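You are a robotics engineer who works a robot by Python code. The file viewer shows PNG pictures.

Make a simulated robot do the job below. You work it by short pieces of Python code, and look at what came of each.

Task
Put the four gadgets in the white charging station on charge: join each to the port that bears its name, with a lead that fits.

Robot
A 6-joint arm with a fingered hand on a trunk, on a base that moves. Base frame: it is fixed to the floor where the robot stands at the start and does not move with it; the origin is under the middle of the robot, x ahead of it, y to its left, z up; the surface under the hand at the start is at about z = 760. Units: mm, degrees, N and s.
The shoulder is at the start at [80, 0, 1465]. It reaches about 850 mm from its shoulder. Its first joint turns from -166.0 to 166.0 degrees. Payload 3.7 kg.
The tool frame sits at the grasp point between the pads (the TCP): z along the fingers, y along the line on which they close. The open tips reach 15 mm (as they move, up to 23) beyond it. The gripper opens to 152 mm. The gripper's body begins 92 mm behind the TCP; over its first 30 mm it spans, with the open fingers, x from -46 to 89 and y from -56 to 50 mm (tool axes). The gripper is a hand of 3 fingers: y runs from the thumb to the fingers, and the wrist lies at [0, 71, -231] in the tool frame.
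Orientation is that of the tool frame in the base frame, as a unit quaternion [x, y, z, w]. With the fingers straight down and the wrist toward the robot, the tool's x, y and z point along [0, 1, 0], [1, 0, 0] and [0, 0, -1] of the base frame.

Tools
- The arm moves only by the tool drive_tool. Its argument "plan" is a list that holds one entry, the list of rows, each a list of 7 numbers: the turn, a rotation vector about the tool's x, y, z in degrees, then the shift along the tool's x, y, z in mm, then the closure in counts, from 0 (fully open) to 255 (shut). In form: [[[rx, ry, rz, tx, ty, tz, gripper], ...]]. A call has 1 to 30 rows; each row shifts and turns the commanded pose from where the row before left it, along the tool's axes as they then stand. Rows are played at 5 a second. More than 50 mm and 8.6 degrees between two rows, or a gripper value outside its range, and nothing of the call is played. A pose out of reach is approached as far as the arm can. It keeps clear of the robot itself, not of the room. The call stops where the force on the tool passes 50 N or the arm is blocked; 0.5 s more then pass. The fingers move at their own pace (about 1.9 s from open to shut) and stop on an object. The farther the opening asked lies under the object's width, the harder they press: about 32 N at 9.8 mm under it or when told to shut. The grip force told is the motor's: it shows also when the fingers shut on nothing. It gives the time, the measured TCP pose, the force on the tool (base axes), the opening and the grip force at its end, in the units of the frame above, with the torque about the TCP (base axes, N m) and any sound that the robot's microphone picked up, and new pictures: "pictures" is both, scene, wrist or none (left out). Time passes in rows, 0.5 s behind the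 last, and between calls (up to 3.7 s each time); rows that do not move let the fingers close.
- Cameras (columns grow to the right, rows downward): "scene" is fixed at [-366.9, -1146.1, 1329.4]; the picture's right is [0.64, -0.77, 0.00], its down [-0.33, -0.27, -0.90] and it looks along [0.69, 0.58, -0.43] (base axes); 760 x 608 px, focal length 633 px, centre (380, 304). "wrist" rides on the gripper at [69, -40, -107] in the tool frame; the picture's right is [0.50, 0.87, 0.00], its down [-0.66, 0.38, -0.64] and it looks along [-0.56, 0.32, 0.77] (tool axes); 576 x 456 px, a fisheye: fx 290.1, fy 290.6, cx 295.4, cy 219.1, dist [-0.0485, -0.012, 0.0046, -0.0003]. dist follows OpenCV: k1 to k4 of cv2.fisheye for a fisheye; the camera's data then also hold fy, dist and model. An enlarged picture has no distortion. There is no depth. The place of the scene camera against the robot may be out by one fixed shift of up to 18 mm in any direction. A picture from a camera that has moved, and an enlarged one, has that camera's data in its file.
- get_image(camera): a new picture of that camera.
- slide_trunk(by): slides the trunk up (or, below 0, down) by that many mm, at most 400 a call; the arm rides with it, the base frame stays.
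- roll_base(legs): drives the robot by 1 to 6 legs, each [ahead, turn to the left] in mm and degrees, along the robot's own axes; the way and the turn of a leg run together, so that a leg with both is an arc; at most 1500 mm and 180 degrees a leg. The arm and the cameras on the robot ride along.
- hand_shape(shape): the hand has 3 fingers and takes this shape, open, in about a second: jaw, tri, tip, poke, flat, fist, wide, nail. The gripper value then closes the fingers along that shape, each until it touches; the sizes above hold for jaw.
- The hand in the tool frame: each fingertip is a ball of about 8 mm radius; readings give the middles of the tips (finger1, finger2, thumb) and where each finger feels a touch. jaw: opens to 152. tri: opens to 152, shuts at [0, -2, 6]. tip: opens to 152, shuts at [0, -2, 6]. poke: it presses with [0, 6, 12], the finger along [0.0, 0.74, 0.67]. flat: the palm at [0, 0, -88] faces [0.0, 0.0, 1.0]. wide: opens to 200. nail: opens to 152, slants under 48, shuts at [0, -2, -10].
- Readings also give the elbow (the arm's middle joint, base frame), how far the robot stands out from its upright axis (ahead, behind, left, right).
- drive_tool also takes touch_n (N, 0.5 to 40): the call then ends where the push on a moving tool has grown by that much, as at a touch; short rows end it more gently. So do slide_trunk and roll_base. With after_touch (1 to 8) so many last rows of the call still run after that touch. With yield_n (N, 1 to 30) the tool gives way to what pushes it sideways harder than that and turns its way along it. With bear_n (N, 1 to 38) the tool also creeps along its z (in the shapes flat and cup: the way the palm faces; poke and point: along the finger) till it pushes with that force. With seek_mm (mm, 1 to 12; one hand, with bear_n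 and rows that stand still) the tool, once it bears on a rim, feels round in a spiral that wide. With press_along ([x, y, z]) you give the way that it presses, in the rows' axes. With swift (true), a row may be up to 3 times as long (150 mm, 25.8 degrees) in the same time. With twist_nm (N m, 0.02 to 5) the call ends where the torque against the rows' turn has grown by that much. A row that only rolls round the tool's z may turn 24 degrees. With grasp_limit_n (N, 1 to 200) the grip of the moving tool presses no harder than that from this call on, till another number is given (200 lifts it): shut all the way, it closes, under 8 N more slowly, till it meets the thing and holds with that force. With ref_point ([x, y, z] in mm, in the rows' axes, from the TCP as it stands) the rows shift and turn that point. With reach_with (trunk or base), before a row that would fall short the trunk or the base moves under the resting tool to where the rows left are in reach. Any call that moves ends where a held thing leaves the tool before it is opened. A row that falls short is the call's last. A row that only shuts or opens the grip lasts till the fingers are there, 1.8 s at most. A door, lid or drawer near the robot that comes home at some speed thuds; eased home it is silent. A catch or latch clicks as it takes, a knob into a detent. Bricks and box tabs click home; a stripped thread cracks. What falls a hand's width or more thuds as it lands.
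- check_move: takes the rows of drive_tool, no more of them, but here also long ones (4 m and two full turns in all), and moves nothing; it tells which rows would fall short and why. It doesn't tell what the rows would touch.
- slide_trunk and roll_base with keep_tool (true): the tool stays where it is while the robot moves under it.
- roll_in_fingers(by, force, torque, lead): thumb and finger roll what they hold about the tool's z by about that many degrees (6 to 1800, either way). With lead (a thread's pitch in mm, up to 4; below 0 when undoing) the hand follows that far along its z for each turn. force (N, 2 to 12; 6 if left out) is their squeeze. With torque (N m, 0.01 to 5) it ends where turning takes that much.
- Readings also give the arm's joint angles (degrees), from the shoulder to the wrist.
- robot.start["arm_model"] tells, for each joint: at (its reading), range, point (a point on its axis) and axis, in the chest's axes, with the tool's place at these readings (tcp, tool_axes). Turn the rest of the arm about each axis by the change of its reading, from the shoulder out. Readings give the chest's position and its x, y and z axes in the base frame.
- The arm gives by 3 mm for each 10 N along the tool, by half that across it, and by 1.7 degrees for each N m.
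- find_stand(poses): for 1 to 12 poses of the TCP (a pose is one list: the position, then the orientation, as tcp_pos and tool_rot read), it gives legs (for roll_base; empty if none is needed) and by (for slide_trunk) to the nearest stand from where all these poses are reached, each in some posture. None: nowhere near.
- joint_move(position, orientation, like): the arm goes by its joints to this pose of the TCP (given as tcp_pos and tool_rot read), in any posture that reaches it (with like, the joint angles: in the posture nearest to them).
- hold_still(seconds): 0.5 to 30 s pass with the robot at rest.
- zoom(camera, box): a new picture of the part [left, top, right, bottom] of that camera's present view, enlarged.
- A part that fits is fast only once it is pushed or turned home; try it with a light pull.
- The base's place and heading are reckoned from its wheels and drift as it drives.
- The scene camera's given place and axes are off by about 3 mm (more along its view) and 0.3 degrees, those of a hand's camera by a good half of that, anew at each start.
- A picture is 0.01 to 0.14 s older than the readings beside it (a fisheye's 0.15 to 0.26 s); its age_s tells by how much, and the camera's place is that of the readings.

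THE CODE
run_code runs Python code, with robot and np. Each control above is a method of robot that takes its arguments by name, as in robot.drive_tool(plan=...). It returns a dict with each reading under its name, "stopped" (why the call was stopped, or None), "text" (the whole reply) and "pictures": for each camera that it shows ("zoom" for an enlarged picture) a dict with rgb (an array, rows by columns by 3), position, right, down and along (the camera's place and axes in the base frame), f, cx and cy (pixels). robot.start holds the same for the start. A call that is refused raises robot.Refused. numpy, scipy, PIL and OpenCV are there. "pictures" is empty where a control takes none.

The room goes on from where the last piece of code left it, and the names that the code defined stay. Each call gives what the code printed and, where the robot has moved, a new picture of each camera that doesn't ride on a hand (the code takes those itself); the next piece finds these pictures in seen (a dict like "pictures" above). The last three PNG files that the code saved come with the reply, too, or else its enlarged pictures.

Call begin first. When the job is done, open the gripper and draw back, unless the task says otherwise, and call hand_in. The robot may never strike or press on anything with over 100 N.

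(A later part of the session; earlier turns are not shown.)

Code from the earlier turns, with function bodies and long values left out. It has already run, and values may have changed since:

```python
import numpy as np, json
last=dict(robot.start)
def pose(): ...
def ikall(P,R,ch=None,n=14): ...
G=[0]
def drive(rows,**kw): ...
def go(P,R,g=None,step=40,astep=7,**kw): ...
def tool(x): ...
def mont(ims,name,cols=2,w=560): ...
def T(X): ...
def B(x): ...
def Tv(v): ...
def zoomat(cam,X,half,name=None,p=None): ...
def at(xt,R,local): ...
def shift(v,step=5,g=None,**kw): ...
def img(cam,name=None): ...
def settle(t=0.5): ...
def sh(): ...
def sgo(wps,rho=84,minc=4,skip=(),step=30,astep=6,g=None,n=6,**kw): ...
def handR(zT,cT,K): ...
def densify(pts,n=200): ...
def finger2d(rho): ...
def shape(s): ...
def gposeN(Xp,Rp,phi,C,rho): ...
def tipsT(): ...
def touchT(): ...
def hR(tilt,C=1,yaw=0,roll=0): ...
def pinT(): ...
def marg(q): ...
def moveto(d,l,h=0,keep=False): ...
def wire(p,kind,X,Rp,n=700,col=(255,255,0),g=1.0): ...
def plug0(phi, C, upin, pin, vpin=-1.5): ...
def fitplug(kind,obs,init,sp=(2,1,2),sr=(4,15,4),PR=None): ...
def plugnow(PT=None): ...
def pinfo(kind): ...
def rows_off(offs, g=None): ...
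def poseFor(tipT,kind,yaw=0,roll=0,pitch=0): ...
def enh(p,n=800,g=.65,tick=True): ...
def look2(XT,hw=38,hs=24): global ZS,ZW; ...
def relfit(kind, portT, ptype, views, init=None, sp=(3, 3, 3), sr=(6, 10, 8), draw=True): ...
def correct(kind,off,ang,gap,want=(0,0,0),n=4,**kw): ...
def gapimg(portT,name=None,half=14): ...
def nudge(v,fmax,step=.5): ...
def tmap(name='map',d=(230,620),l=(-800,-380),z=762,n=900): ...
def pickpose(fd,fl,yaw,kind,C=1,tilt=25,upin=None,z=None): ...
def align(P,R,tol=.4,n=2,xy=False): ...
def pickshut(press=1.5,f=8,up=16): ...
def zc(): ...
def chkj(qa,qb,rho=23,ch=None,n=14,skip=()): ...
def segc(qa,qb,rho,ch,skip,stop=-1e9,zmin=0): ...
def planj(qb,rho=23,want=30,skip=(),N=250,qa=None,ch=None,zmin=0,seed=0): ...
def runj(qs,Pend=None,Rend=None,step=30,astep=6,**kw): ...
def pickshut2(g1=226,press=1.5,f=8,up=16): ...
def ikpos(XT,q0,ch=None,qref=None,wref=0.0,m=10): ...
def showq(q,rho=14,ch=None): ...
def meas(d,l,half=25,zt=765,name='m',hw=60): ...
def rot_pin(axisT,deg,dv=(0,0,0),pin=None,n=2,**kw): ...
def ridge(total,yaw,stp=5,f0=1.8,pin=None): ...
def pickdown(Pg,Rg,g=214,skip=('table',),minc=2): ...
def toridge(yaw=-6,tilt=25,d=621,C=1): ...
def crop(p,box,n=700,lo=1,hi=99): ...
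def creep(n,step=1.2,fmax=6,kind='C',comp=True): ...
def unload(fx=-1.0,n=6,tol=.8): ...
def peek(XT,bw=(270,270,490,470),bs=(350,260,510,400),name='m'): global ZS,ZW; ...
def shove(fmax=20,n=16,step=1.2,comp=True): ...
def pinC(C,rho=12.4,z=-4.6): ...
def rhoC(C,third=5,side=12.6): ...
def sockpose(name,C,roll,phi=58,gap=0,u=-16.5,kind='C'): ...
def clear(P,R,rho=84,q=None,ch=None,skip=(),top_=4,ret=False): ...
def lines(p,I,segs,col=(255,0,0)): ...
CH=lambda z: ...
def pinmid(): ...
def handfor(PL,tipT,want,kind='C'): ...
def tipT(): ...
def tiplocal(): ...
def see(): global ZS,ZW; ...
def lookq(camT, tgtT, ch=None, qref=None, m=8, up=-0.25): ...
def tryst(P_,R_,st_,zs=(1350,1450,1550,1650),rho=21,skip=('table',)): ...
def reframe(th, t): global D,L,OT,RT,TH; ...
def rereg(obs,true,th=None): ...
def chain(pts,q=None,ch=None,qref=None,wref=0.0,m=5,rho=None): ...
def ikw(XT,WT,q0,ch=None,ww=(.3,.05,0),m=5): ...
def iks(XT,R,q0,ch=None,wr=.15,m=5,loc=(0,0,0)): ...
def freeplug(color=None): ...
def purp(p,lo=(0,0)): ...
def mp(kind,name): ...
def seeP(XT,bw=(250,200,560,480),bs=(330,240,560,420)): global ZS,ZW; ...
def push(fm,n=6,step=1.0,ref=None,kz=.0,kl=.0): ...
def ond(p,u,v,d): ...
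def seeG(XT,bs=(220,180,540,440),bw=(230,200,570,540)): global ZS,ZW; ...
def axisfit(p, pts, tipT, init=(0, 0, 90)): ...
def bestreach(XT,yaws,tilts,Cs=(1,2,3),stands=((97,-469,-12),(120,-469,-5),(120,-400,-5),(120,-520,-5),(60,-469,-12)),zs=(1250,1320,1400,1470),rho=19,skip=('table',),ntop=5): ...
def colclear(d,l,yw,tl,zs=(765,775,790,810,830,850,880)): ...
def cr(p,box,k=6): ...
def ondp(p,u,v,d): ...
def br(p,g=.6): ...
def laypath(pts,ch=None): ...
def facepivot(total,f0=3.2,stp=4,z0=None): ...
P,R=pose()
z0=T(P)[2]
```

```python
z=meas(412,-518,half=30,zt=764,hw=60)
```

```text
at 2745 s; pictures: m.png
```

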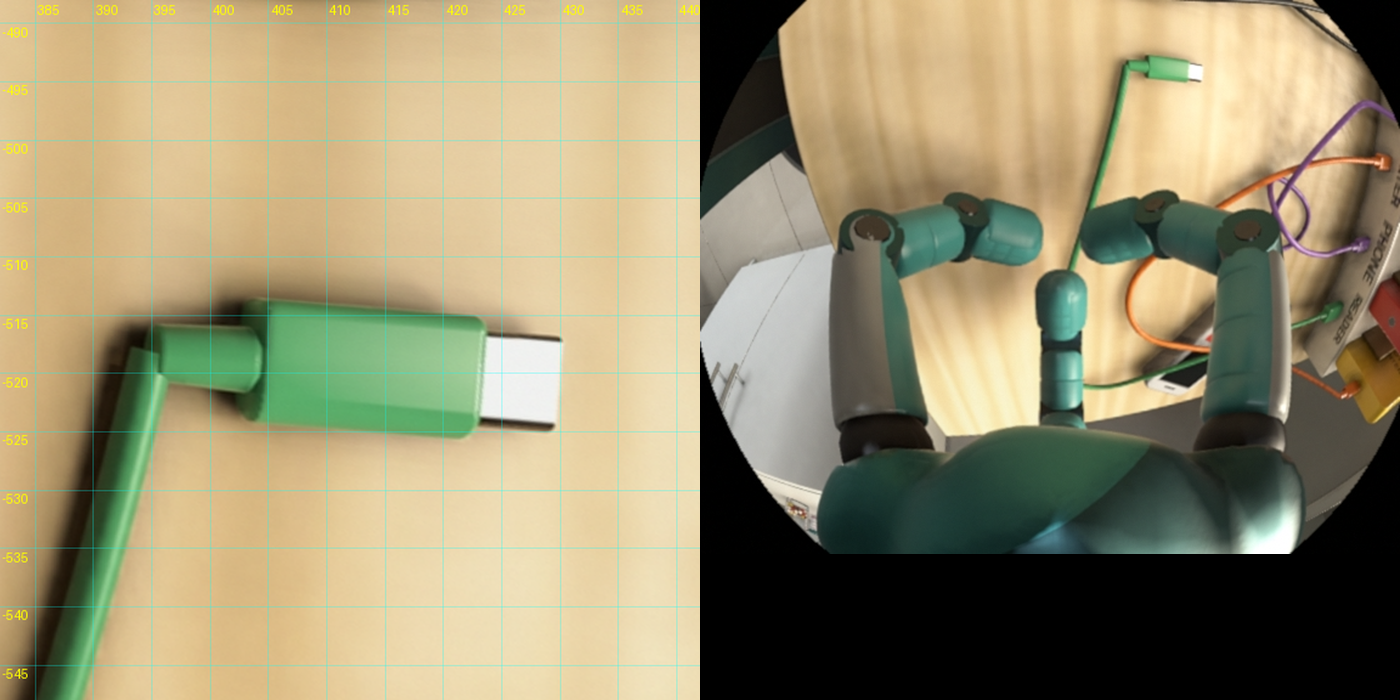

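```python
PINC=np.array([5.37,-3.1,-8]);PC=np.array([5.5,-3.5,-6.2]);RH=[12.8,8,12.8]
Pg,Rg=pickpose(422.3,-520.3,-4.5,'C',2,20,-12.6)
G[0]=216
P_=Pg+[0,0,40]
qb=ikall(P_,Rg,n=6);print(qb);qs,c=planj(qb[0],rho=20,want=25,zmin=785)
assert c>8
runj(qs,P_,Rg);settle();sh()
z=meas(412,-519,half=30,zt=764,hw=70)
```

```text
[array([-16.03,  -5.08,   0.  ,  88.05, -32.99, -91.17, -43.49])]
plan clear 25.4 [array([ -8.,   0.,   0.,  85., -24., -98., -33.]), array([-16.,  -5.,   0.,  88., -33., -91., -43.])] [array([ 437.11, -543.6 ,  807.74]), array([ 417.68, -519.94,  800.5 ])]
T [ 418.61 -522.47  800.6 ] F [ 0.09  0.13 -0.19] w 22.3 gf 0.0 tips [[16.9, 10.3, -9.9], [-17.2, 9.7, -9.3], [-0.9, -19.5, -10.2]] touch None
at 2750 s; pictures: scene, m.png
```

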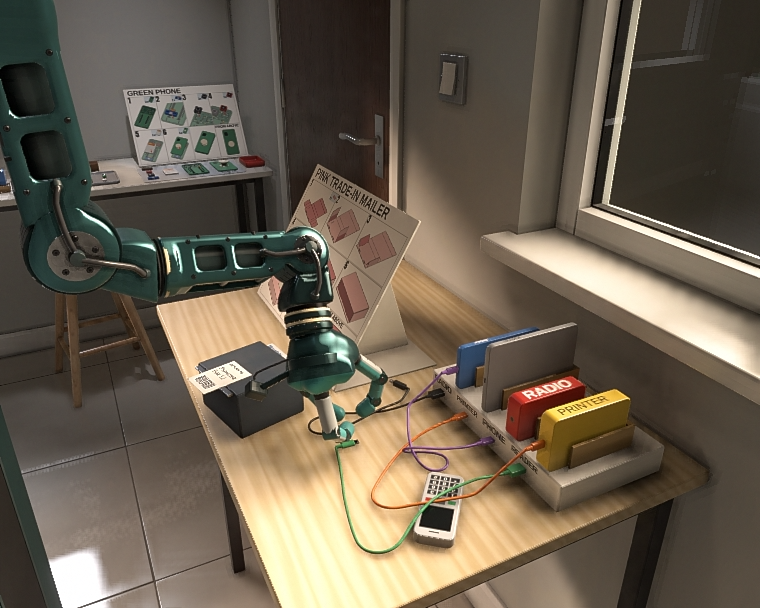

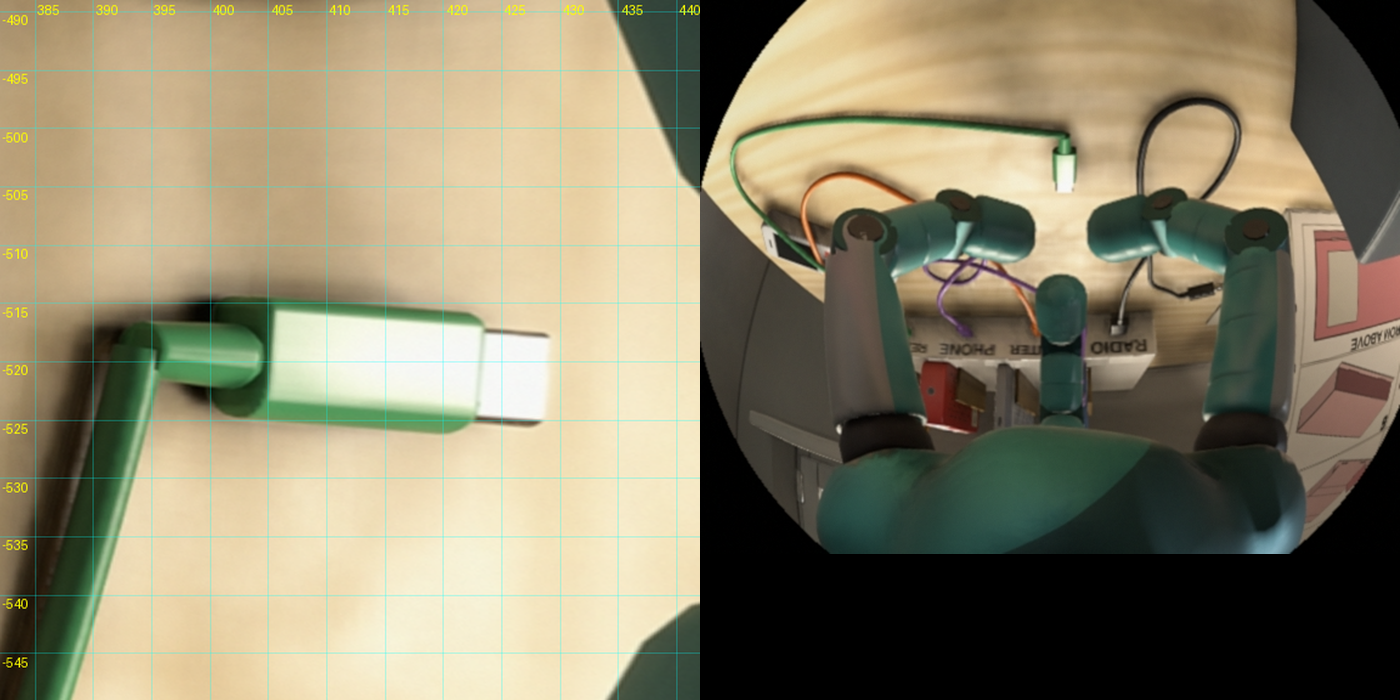

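```python
Pg,Rg=pickpose(422.3,-520.7,-4.5,'C',2,20,-12.6)
a=pickdown(Pg,Rg,g=216);print(tipsT())
mont([a,zoomat('scene',B([412,-520,768]),30)],'m',w=700)
```

```text
worst ((36.8, 'disp2', 'f1.1.1.0'), array([ 417.68, -520.34,  774.5 ])) ikerr 0.0 q [-15.95  -3.69   0.    80.69 -33.08 -86.11 -40.31]
STOP: stopped in row 6: the force on the tool changed by as much as was asked; the commanded pose now lies on the row's line, as far along as the tool got []
T [ 416.47 -520.42  764.3 ] F [-0.03  0.26  1.31] w 23.1 gf 0.1 tips [[16.9, 10.3, -9.9], [-17.2, 9.7, -9.3], [-0.9, -19.5, -10.2]] touch None
err [-1.21 -0.08  3.8 ]
[[ 405.73 -502.02  770.28]
 [ 431.8  -521.86  779.77]
 [ 403.11 -536.62  770.93]]
at 2757 s; pictures: scene, m.png
```

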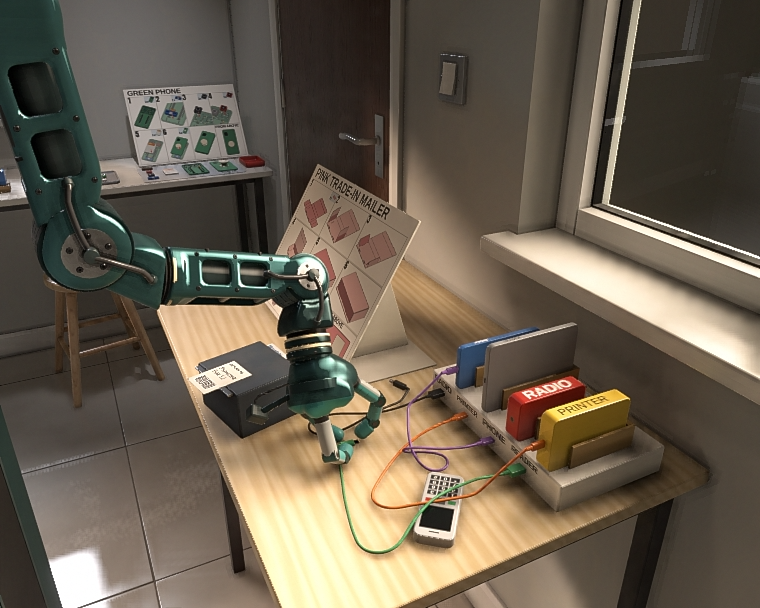

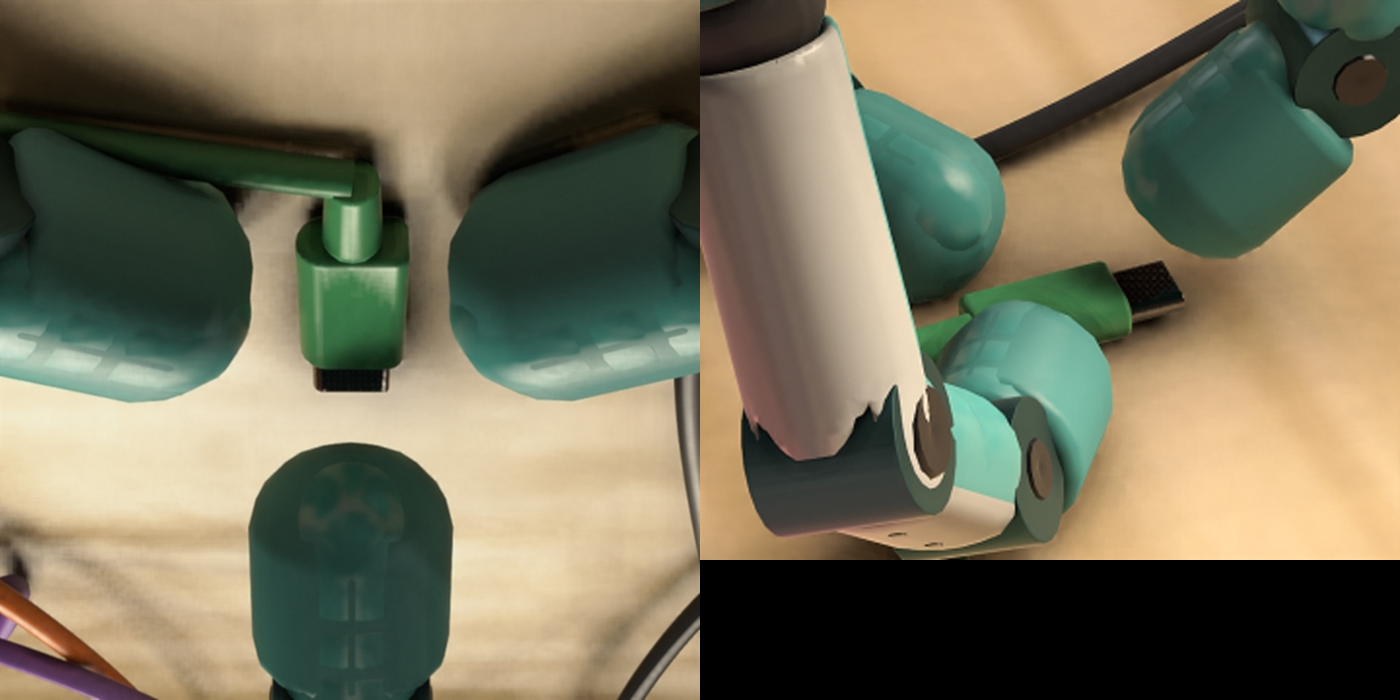

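```python
G[0]=226;drive([[0,0,0,0,0,0,226]]*3,grasp_limit_n=5)
shift([0.8,0,-5],step=.8,touch_n=2);settle();sh();print(tipsT(),Tv(pose()[0]-Pg),last['mean torque'] if 'mean torque' in last else [ (k,last[k]) for k in last if 'torque' in k])
print(clear(*pose(),17,np.array(last['joint angles'])))
mont([zoomat('wrist',tool([0,0,-5]),70),zoomat('scene',B([405,-530,768]),30)],'m',w=700)
```

```text
STOP: stopped in row 3: the force on the tool changed by as much as was asked; the commanded pose now lies on the row's line, as far along as the tool got []
T [ 416.47 -520.78  764.2 ] F [ 0.34 -0.64  1.4 ] w 17.7 gf 0.0 tips [[15.3, 9.7, -10.2], [-13.9, 7.9, -10.2], [0.0, -17.1, -10.0]] touch None
[[ 406.54 -503.77  770.84]
 [ 427.99 -521.8   779.23]
 [ 403.8  -534.51  770.78]] [-1.2  -0.44  3.7 ] [('wrist_torque', [0.07, -0.02, -0.03])]
[(2.1, 'table', 'f1.0.0.0'), (38.7, 'disp2', 'f1.1.1.0'), (43.6, 'disp', 'f1.1.1.0'), (53.9, 'bar', 'cam')]
at 2760 s; pictures: scene, m.png
```

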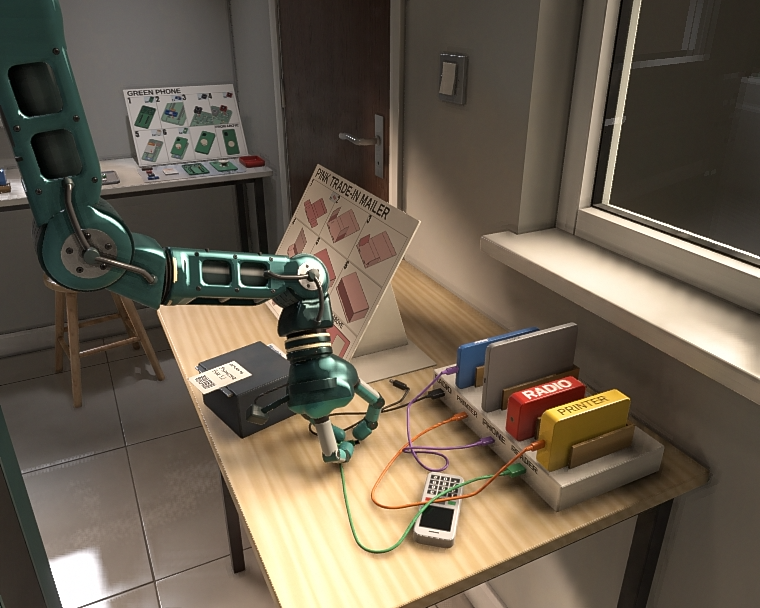

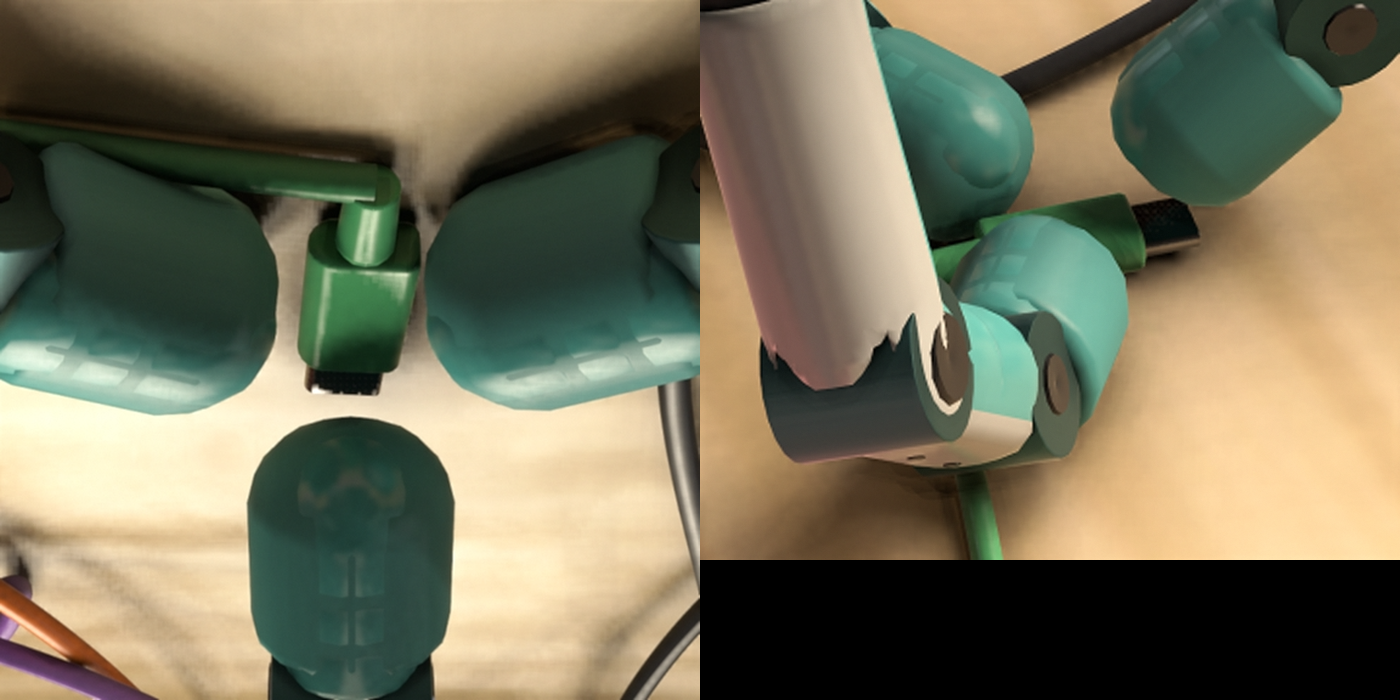

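```python
shift([0,0,12],step=3);G[0]=216
Pg,Rg=pickpose(422.8,-519,8,'C',2,20,-12.3)
go(Pg+[0,0,30],Rg,step=6,astep=3);settle()
z=meas(412,-519,half=30,zt=764,hw=70)
```

```text
at 2763 s; pictures: scene, m.png
```

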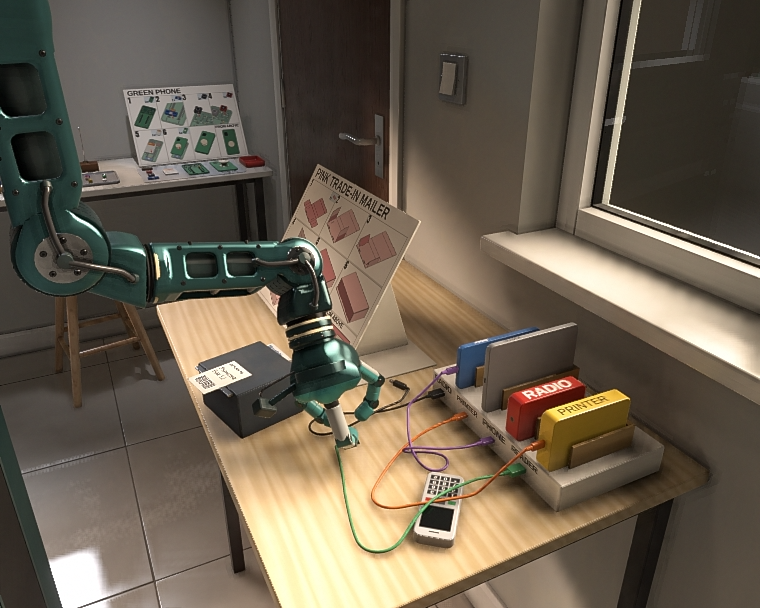

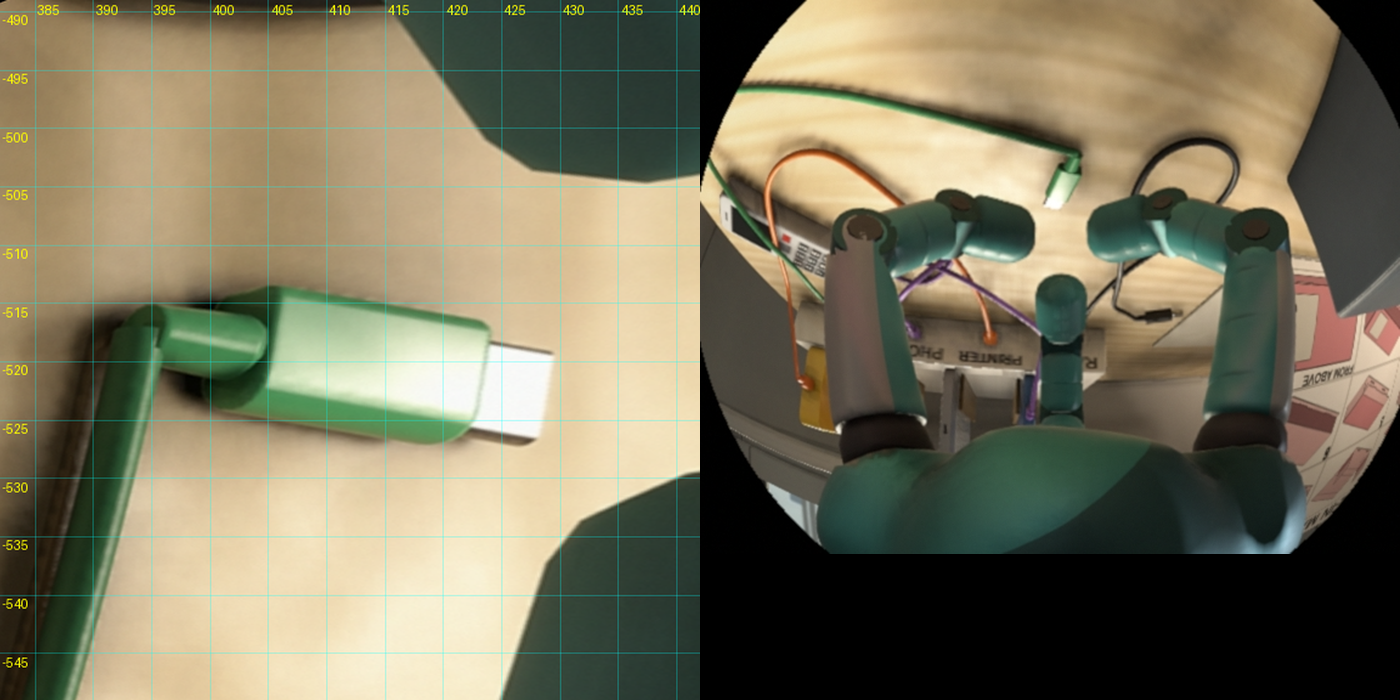

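```python
P,R=pose();th=np.array(last['fingertips'][2],float)
Pa=B([419,-538,769.5])-R@th
go(Pa+[0,0,10],R,step=5);align(Pa+[0,0,6],R,xy=True);shift([0,0,-9],step=1,touch_n=1.5);settle();sh();print(tipsT())
shift([0,0,1.2],step=.6);settle()
shift([0,11,0],step=1.2,touch_n=3);settle();print(tipsT())
shift([0,-3,0],step=1.5);shift([-8,0,28],step=5);settle()
z=meas(412,-517,half=30,zt=764,hw=70)
```

```text
T [ 430.16 -519.86  764.5 ] F [-0.02  0.17  0.36] w 22.2 gf 0.1 tips [[17.7, 10.5, -10.3], [-16.9, 10.2, -8.9], [-0.1, -20.5, -10.1]] touch None
[[ 414.8  -503.92  770.8 ]
 [ 445.51 -517.32  779.56]
 [ 419.8  -539.32  770.53]]
[[ 415.44 -492.77  771.69]
 [ 446.21 -506.16  780.26]
 [ 420.5  -528.16  771.23]]
at 2775 s; pictures: scene, m.png
```

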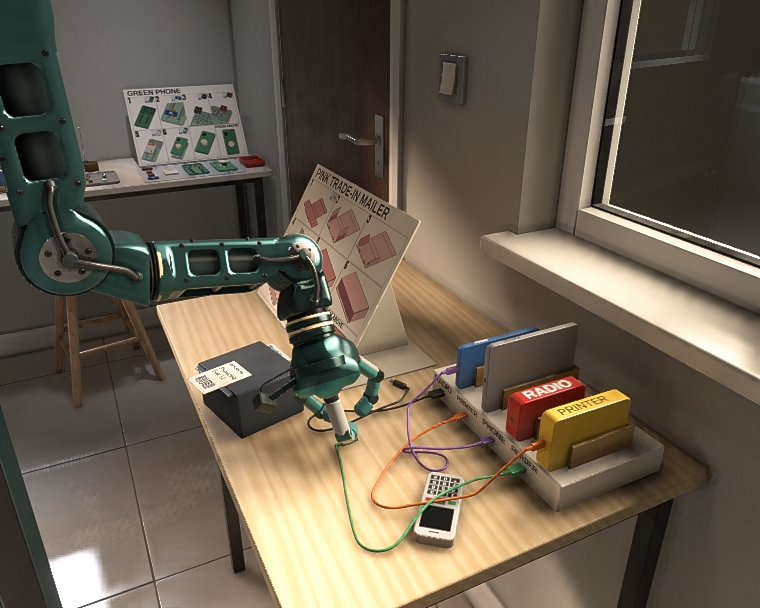

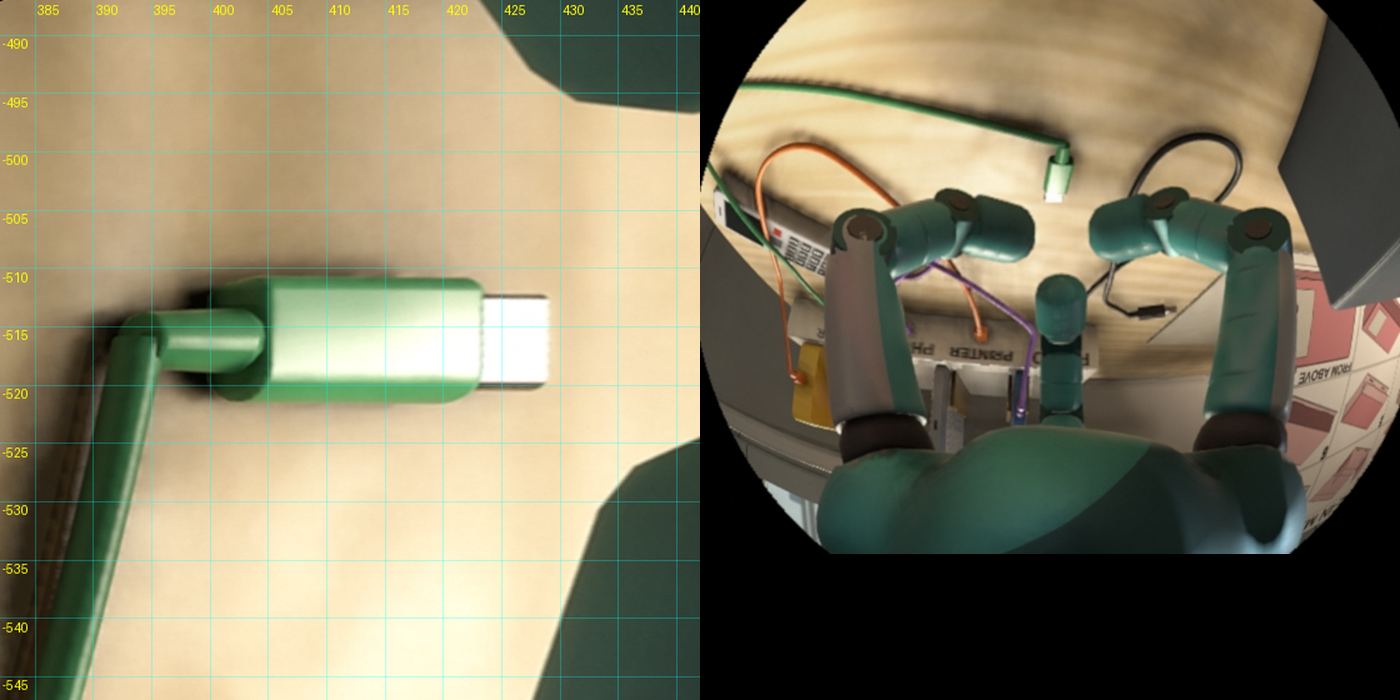

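```python
Pg,Rg=pickpose(422.8,-514.6,8,'C',2,20,-12.2)
a=pickdown(Pg,Rg,g=216);print(tipsT())
G[0]=226;drive([[0,0,0,0,0,0,226]]*3,grasp_limit_n=5)
shift([0,0,-5],step=.8,touch_n=2);settle();sh();print(tipsT(),Tv(pose()[0]-Pg),last['wrist_torque'])
print(clear(*pose(),17,np.array(last['joint angles']))[:1])
mont([a,zoomat('wrist',tool([0,0,-5]),70)],'m',w=700)
```

```text
worst ((38.4, 'disp2', 'f1.1.1.0'), array([ 421.98, -513.37,  789.5 ])) ikerr 0.0 q [-14.94  -5.77   0.    82.83 -34.66 -78.8  -51.35]
STOP: stopped in row 7: the force on the tool changed by as much as was asked; the commanded pose now lies on the row's line, as far along as the tool got []
T [ 417.84 -515.35  764.7 ] F [ 0.14 -0.23  1.45] w 22.7 gf 0.0 tips [[16.7, 10.1, -10.5], [-16.9, 10.2, -8.9], [-0.1, -20.5, -10.1]] touch [[22.2, 7.4, -2.3], None, [4.9, -23.3, -1.5]]
err [-0.77 -0.16  4.2 ]
[[ 403.21 -500.07  771.31]
 [ 433.13 -512.87  779.83]
 [ 407.33 -534.73  770.73]]
STOP: stopped in row 3: the held thing left the tool; the commanded pose is now the measured one []
STOP: stopped in row 3: the force on the tool changed by as much as was asked; the commanded pose now lies on the row's line, as far along as the tool got []
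T [ 417.74 -514.33  761.6 ] F [0.29 0.03 0.85] w 17.3 gf 0.1 tips [[14.2, 8.3, -10.1], [-15.3, 7.3, -10.5], [-0.6, -17.1, -10.3]] touch [None, None, [4.9, -20.1, -2.9]]
[[ 404.81 -501.65  768.27]
 [ 430.08 -513.97  777.26]
 [ 408.79 -530.77  768.55]] [-0.86  0.86  1.1 ] [0.0, 0.02, 0.02]
[(-0.4, 'table', 'f1.0.0.0')]
at 2786 s; pictures: scene, m.png
```

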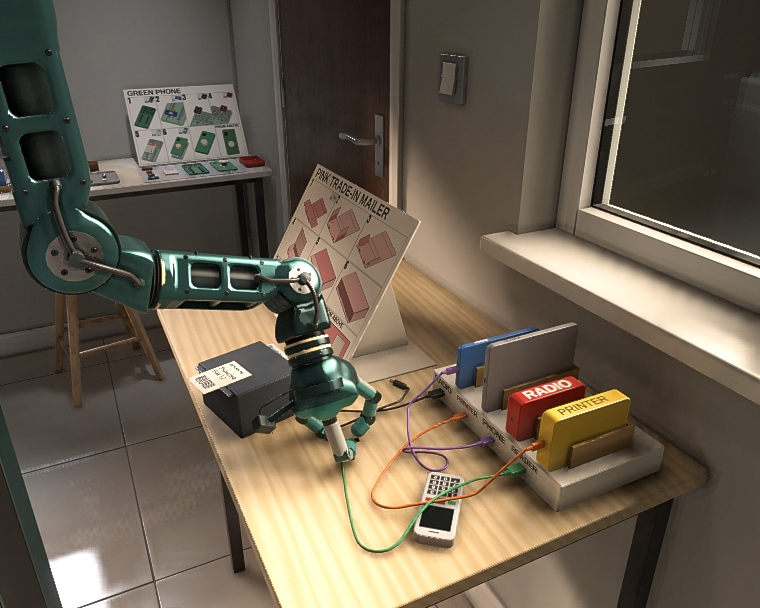

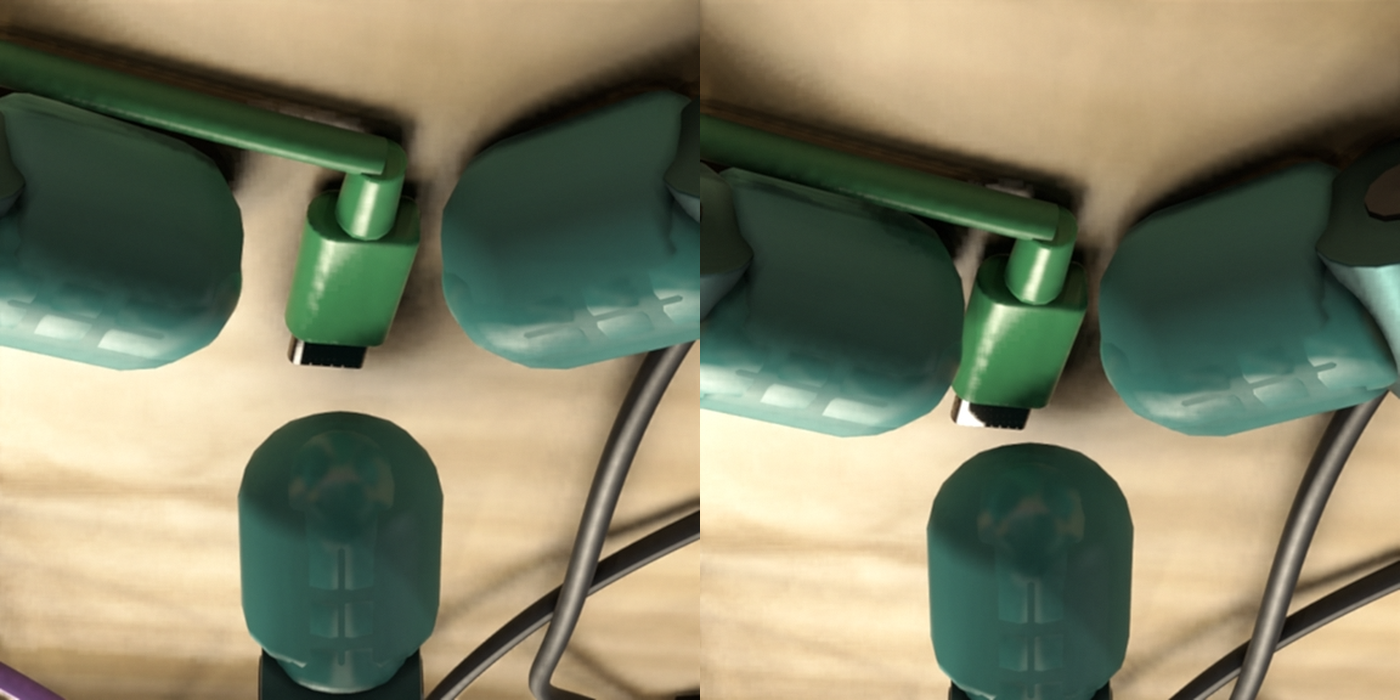

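```python
shift([0,-.7,0],step=.7)
a,b=pickshut(1.5,7,14)
mont([a,b,zoomat('scene',tool(PINC),30)],'m',cols=3,w=520)
```

```text
T [ 418.79 -515.67  762.4 ] F [0.8  0.28 3.21] w 6.9 gf 5.1 tips [[12.0, 7.1, -9.6], [-3.8, 2.9, -11.8], [-0.1, -12.8, -10.3]] touch [[9.4, 0.0, -2.5], [0.2, -2.3, -4.8], [4.5, -9.7, -4.2]]
T [ 417.93 -515.65  776.  ] F [-0.17 -0.36 -0.17] w 6.4 gf 5.8 tips [[12.0, 7.1, -9.6], [-5.3, 2.4, -10.8], [0.5, -12.0, -10.0]] touch [[8.5, 0.2, -5.1], [1.4, -0.7, -3.4], [4.2, -7.0, -4.2]]
at 2790 s; pictures: scene, m.png
```

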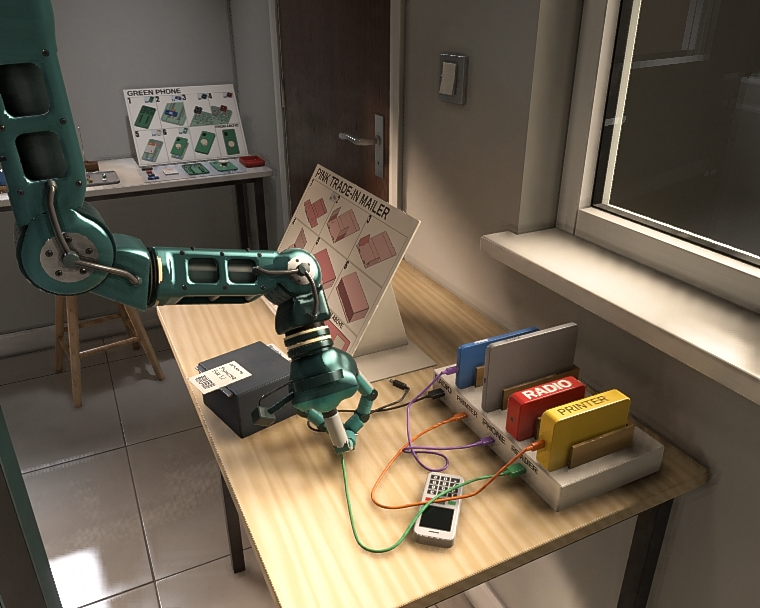

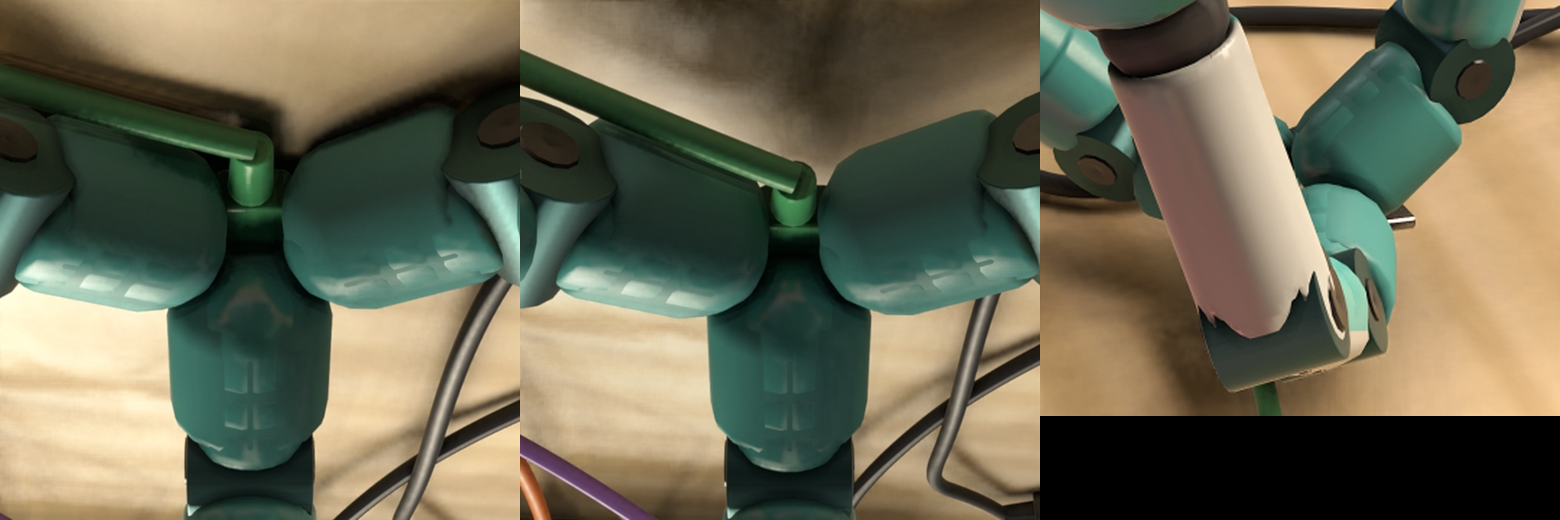

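```python
settle(1.0);sh()
shift([0,0,-16],step=1.5,touch_n=1.5);settle();sh()
print(clear(*pose(),[12.8,5,12.8],np.array(last['joint angles']))[:2])
mont([zoomat('wrist',tool([0,0,-5]),60),zoomat('scene',tool(PINC),20)],'m',w=700)
```

```text
T [ 418.07 -515.68  776.  ] F [-0.16 -0.19 -0.29] w 6.4 gf 4.8 tips [[12.0, 7.1, -9.6], [-5.3, 2.4, -10.8], [0.5, -12.0, -10.0]] touch [[9.2, -0.2, -3.8], [1.3, -1.2, -2.9], [3.9, -7.5, -4.1]]
STOP: stopped in row 10: the force on the tool changed by as much as was asked; the commanded pose now lies on the row's line, as far along as the tool got []
T [ 419.7  -515.41  763.1 ] F [-0.13 -0.08  0.18] w 6.6 gf 5.0 tips [[12.6, 7.3, -11.3], [-5.3, 2.4, -10.8], [0.5, -12.0, -10.0]] touch [[9.2, 0.3, -4.8], [0.2, -0.2, -5.9], [4.0, -7.1, -5.4]]
[(1.8, 'table', 'f1.0.0.0'), (43.3, 'disp2', 'f1.1.1.0')]
at 2794 s; pictures: scene, m.png
```

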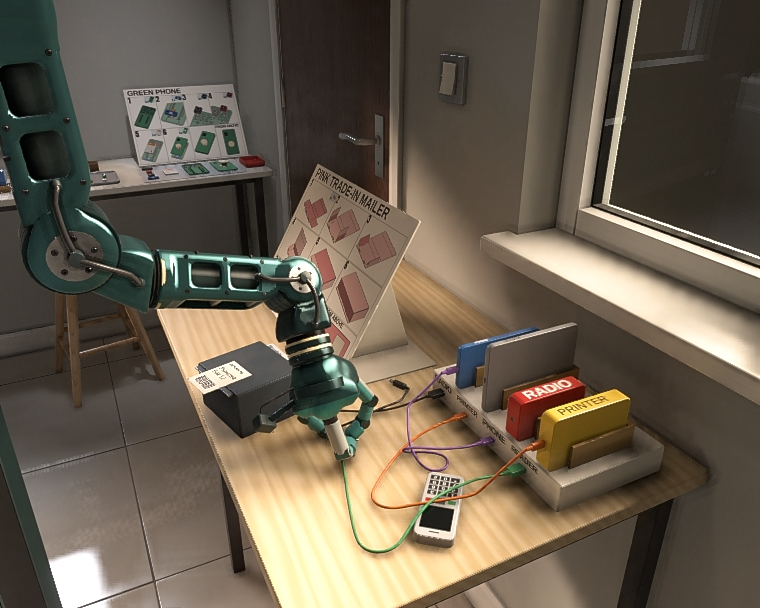

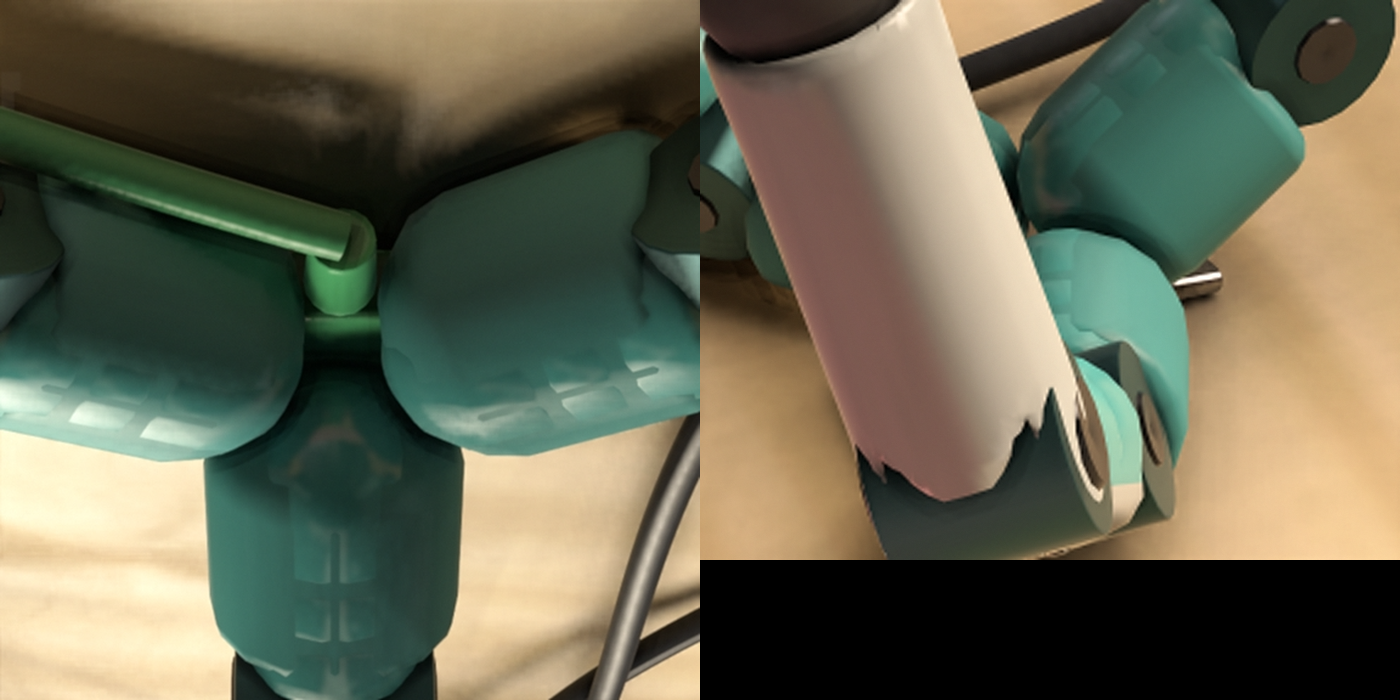

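```python
shift([0,0,-1.6],step=.8);settle();sh()
shift([0,0,35],step=3,grasp_limit_n=6);settle();sh()
R_=hR(25,2,yaw=-6);P_=at([500,-521,890],R_,PINC)
qb=ikall(P_,R_,n=4);print(qb)
sgo([(P_,R_)],rho=RH,step=12,astep=3);settle();sh()
mont([zoomat('wrist',tool([0,0,-5]),60),zoomat('scene',tool(PINC),20)],'m',w=700)
```

```text
T [ 419.   -514.92  762.8 ] F [-0.21 -0.31  0.65] w 6.7 gf 4.8 tips [[12.6, 7.3, -11.3], [-5.3, 2.4, -10.8], [0.5, -12.0, -10.0]] touch [[9.2, 0.0, -5.0], [0.3, -0.2, -5.3], [4.2, -7.1, -5.8]]
T [ 419.44 -514.5   796.4 ] F [-0.07  0.08  0.04] w 6.6 gf 4.2 tips [[12.6, 7.3, -11.3], [-5.3, 2.4, -10.8], [0.5, -12.0, -10.0]] touch [[8.9, 0.1, -5.2], [-0.5, 0.8, -5.4], [4.2, -7.1, -4.9]]
[array([ -15.32,    5.81,    0.  ,   93.15,  -34.36, -100.8 ,  -49.  ])]
worst ((46.4, 'disp2', 'f1.1.1.0'), array([ 434.35, -515.74,  811.23])) ikerr 0.0 q [ -15.32    5.81    0.     93.15  -34.36 -100.8   -49.  ]
T [ 509.39 -522.68  885.9 ] F [ 0.23 -0.46 -0.56] w 6.6 gf 4.0 tips [[12.6, 7.3, -11.3], [-5.3, 2.4, -10.8], [0.5, -12.0, -10.0]] touch [[8.7, 0.1, -4.7], [-0.2, 0.1, -4.6], [4.5, -7.0, -5.3]]
at 2802 s; pictures: scene, m.png
```

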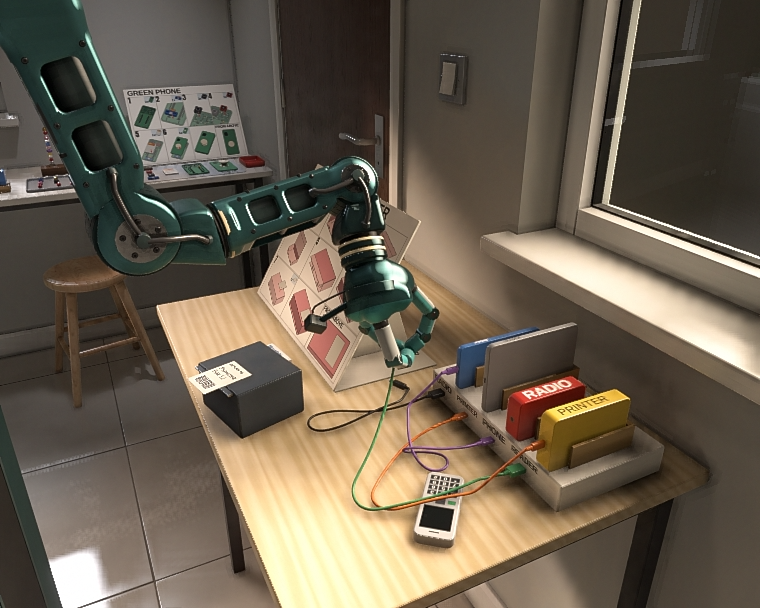

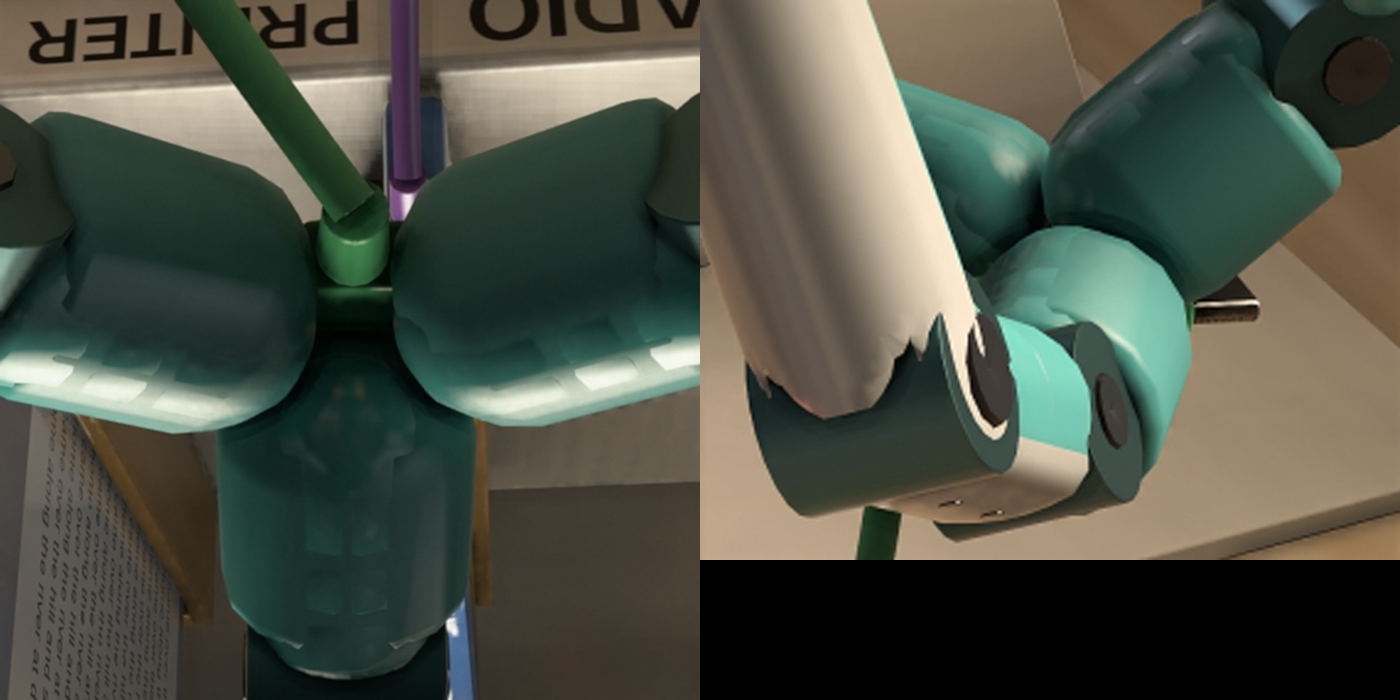

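```python
toridge(C=2,d=618)
mont([zoomat('wrist',tool([0,0,-5]),70),zoomat('scene',tool(PINC),25)],'m',w=700)
```

```text
worst ((11.4, 'gPHONE', 'f3.0.0.0'), array([ 626.95, -521.74,  886.37])) ikerr 0.0 q [-14.45  27.92   0.    60.21 -33.74 -91.33 -43.62]
STOP: stopped in row 9: the force on the tool changed by as much as was asked; the commanded pose now lies on the row's line, as far along as the tool got []
T [ 628.12 -521.16  876.9 ] F [ 0.22 -0.06 -0.05] w 6.6 gf 4.5 tips [[12.6, 7.3, -11.3], [-5.3, 2.4, -10.8], [0.5, -12.0, -10.0]] touch [[9.6, 0.8, -5.2], [-0.3, -0.5, -5.5], [4.0, -7.4, -5.0]]
pinch [ 619.17 -520.22  881.54]
at 2811 s; pictures: scene, m.png
```

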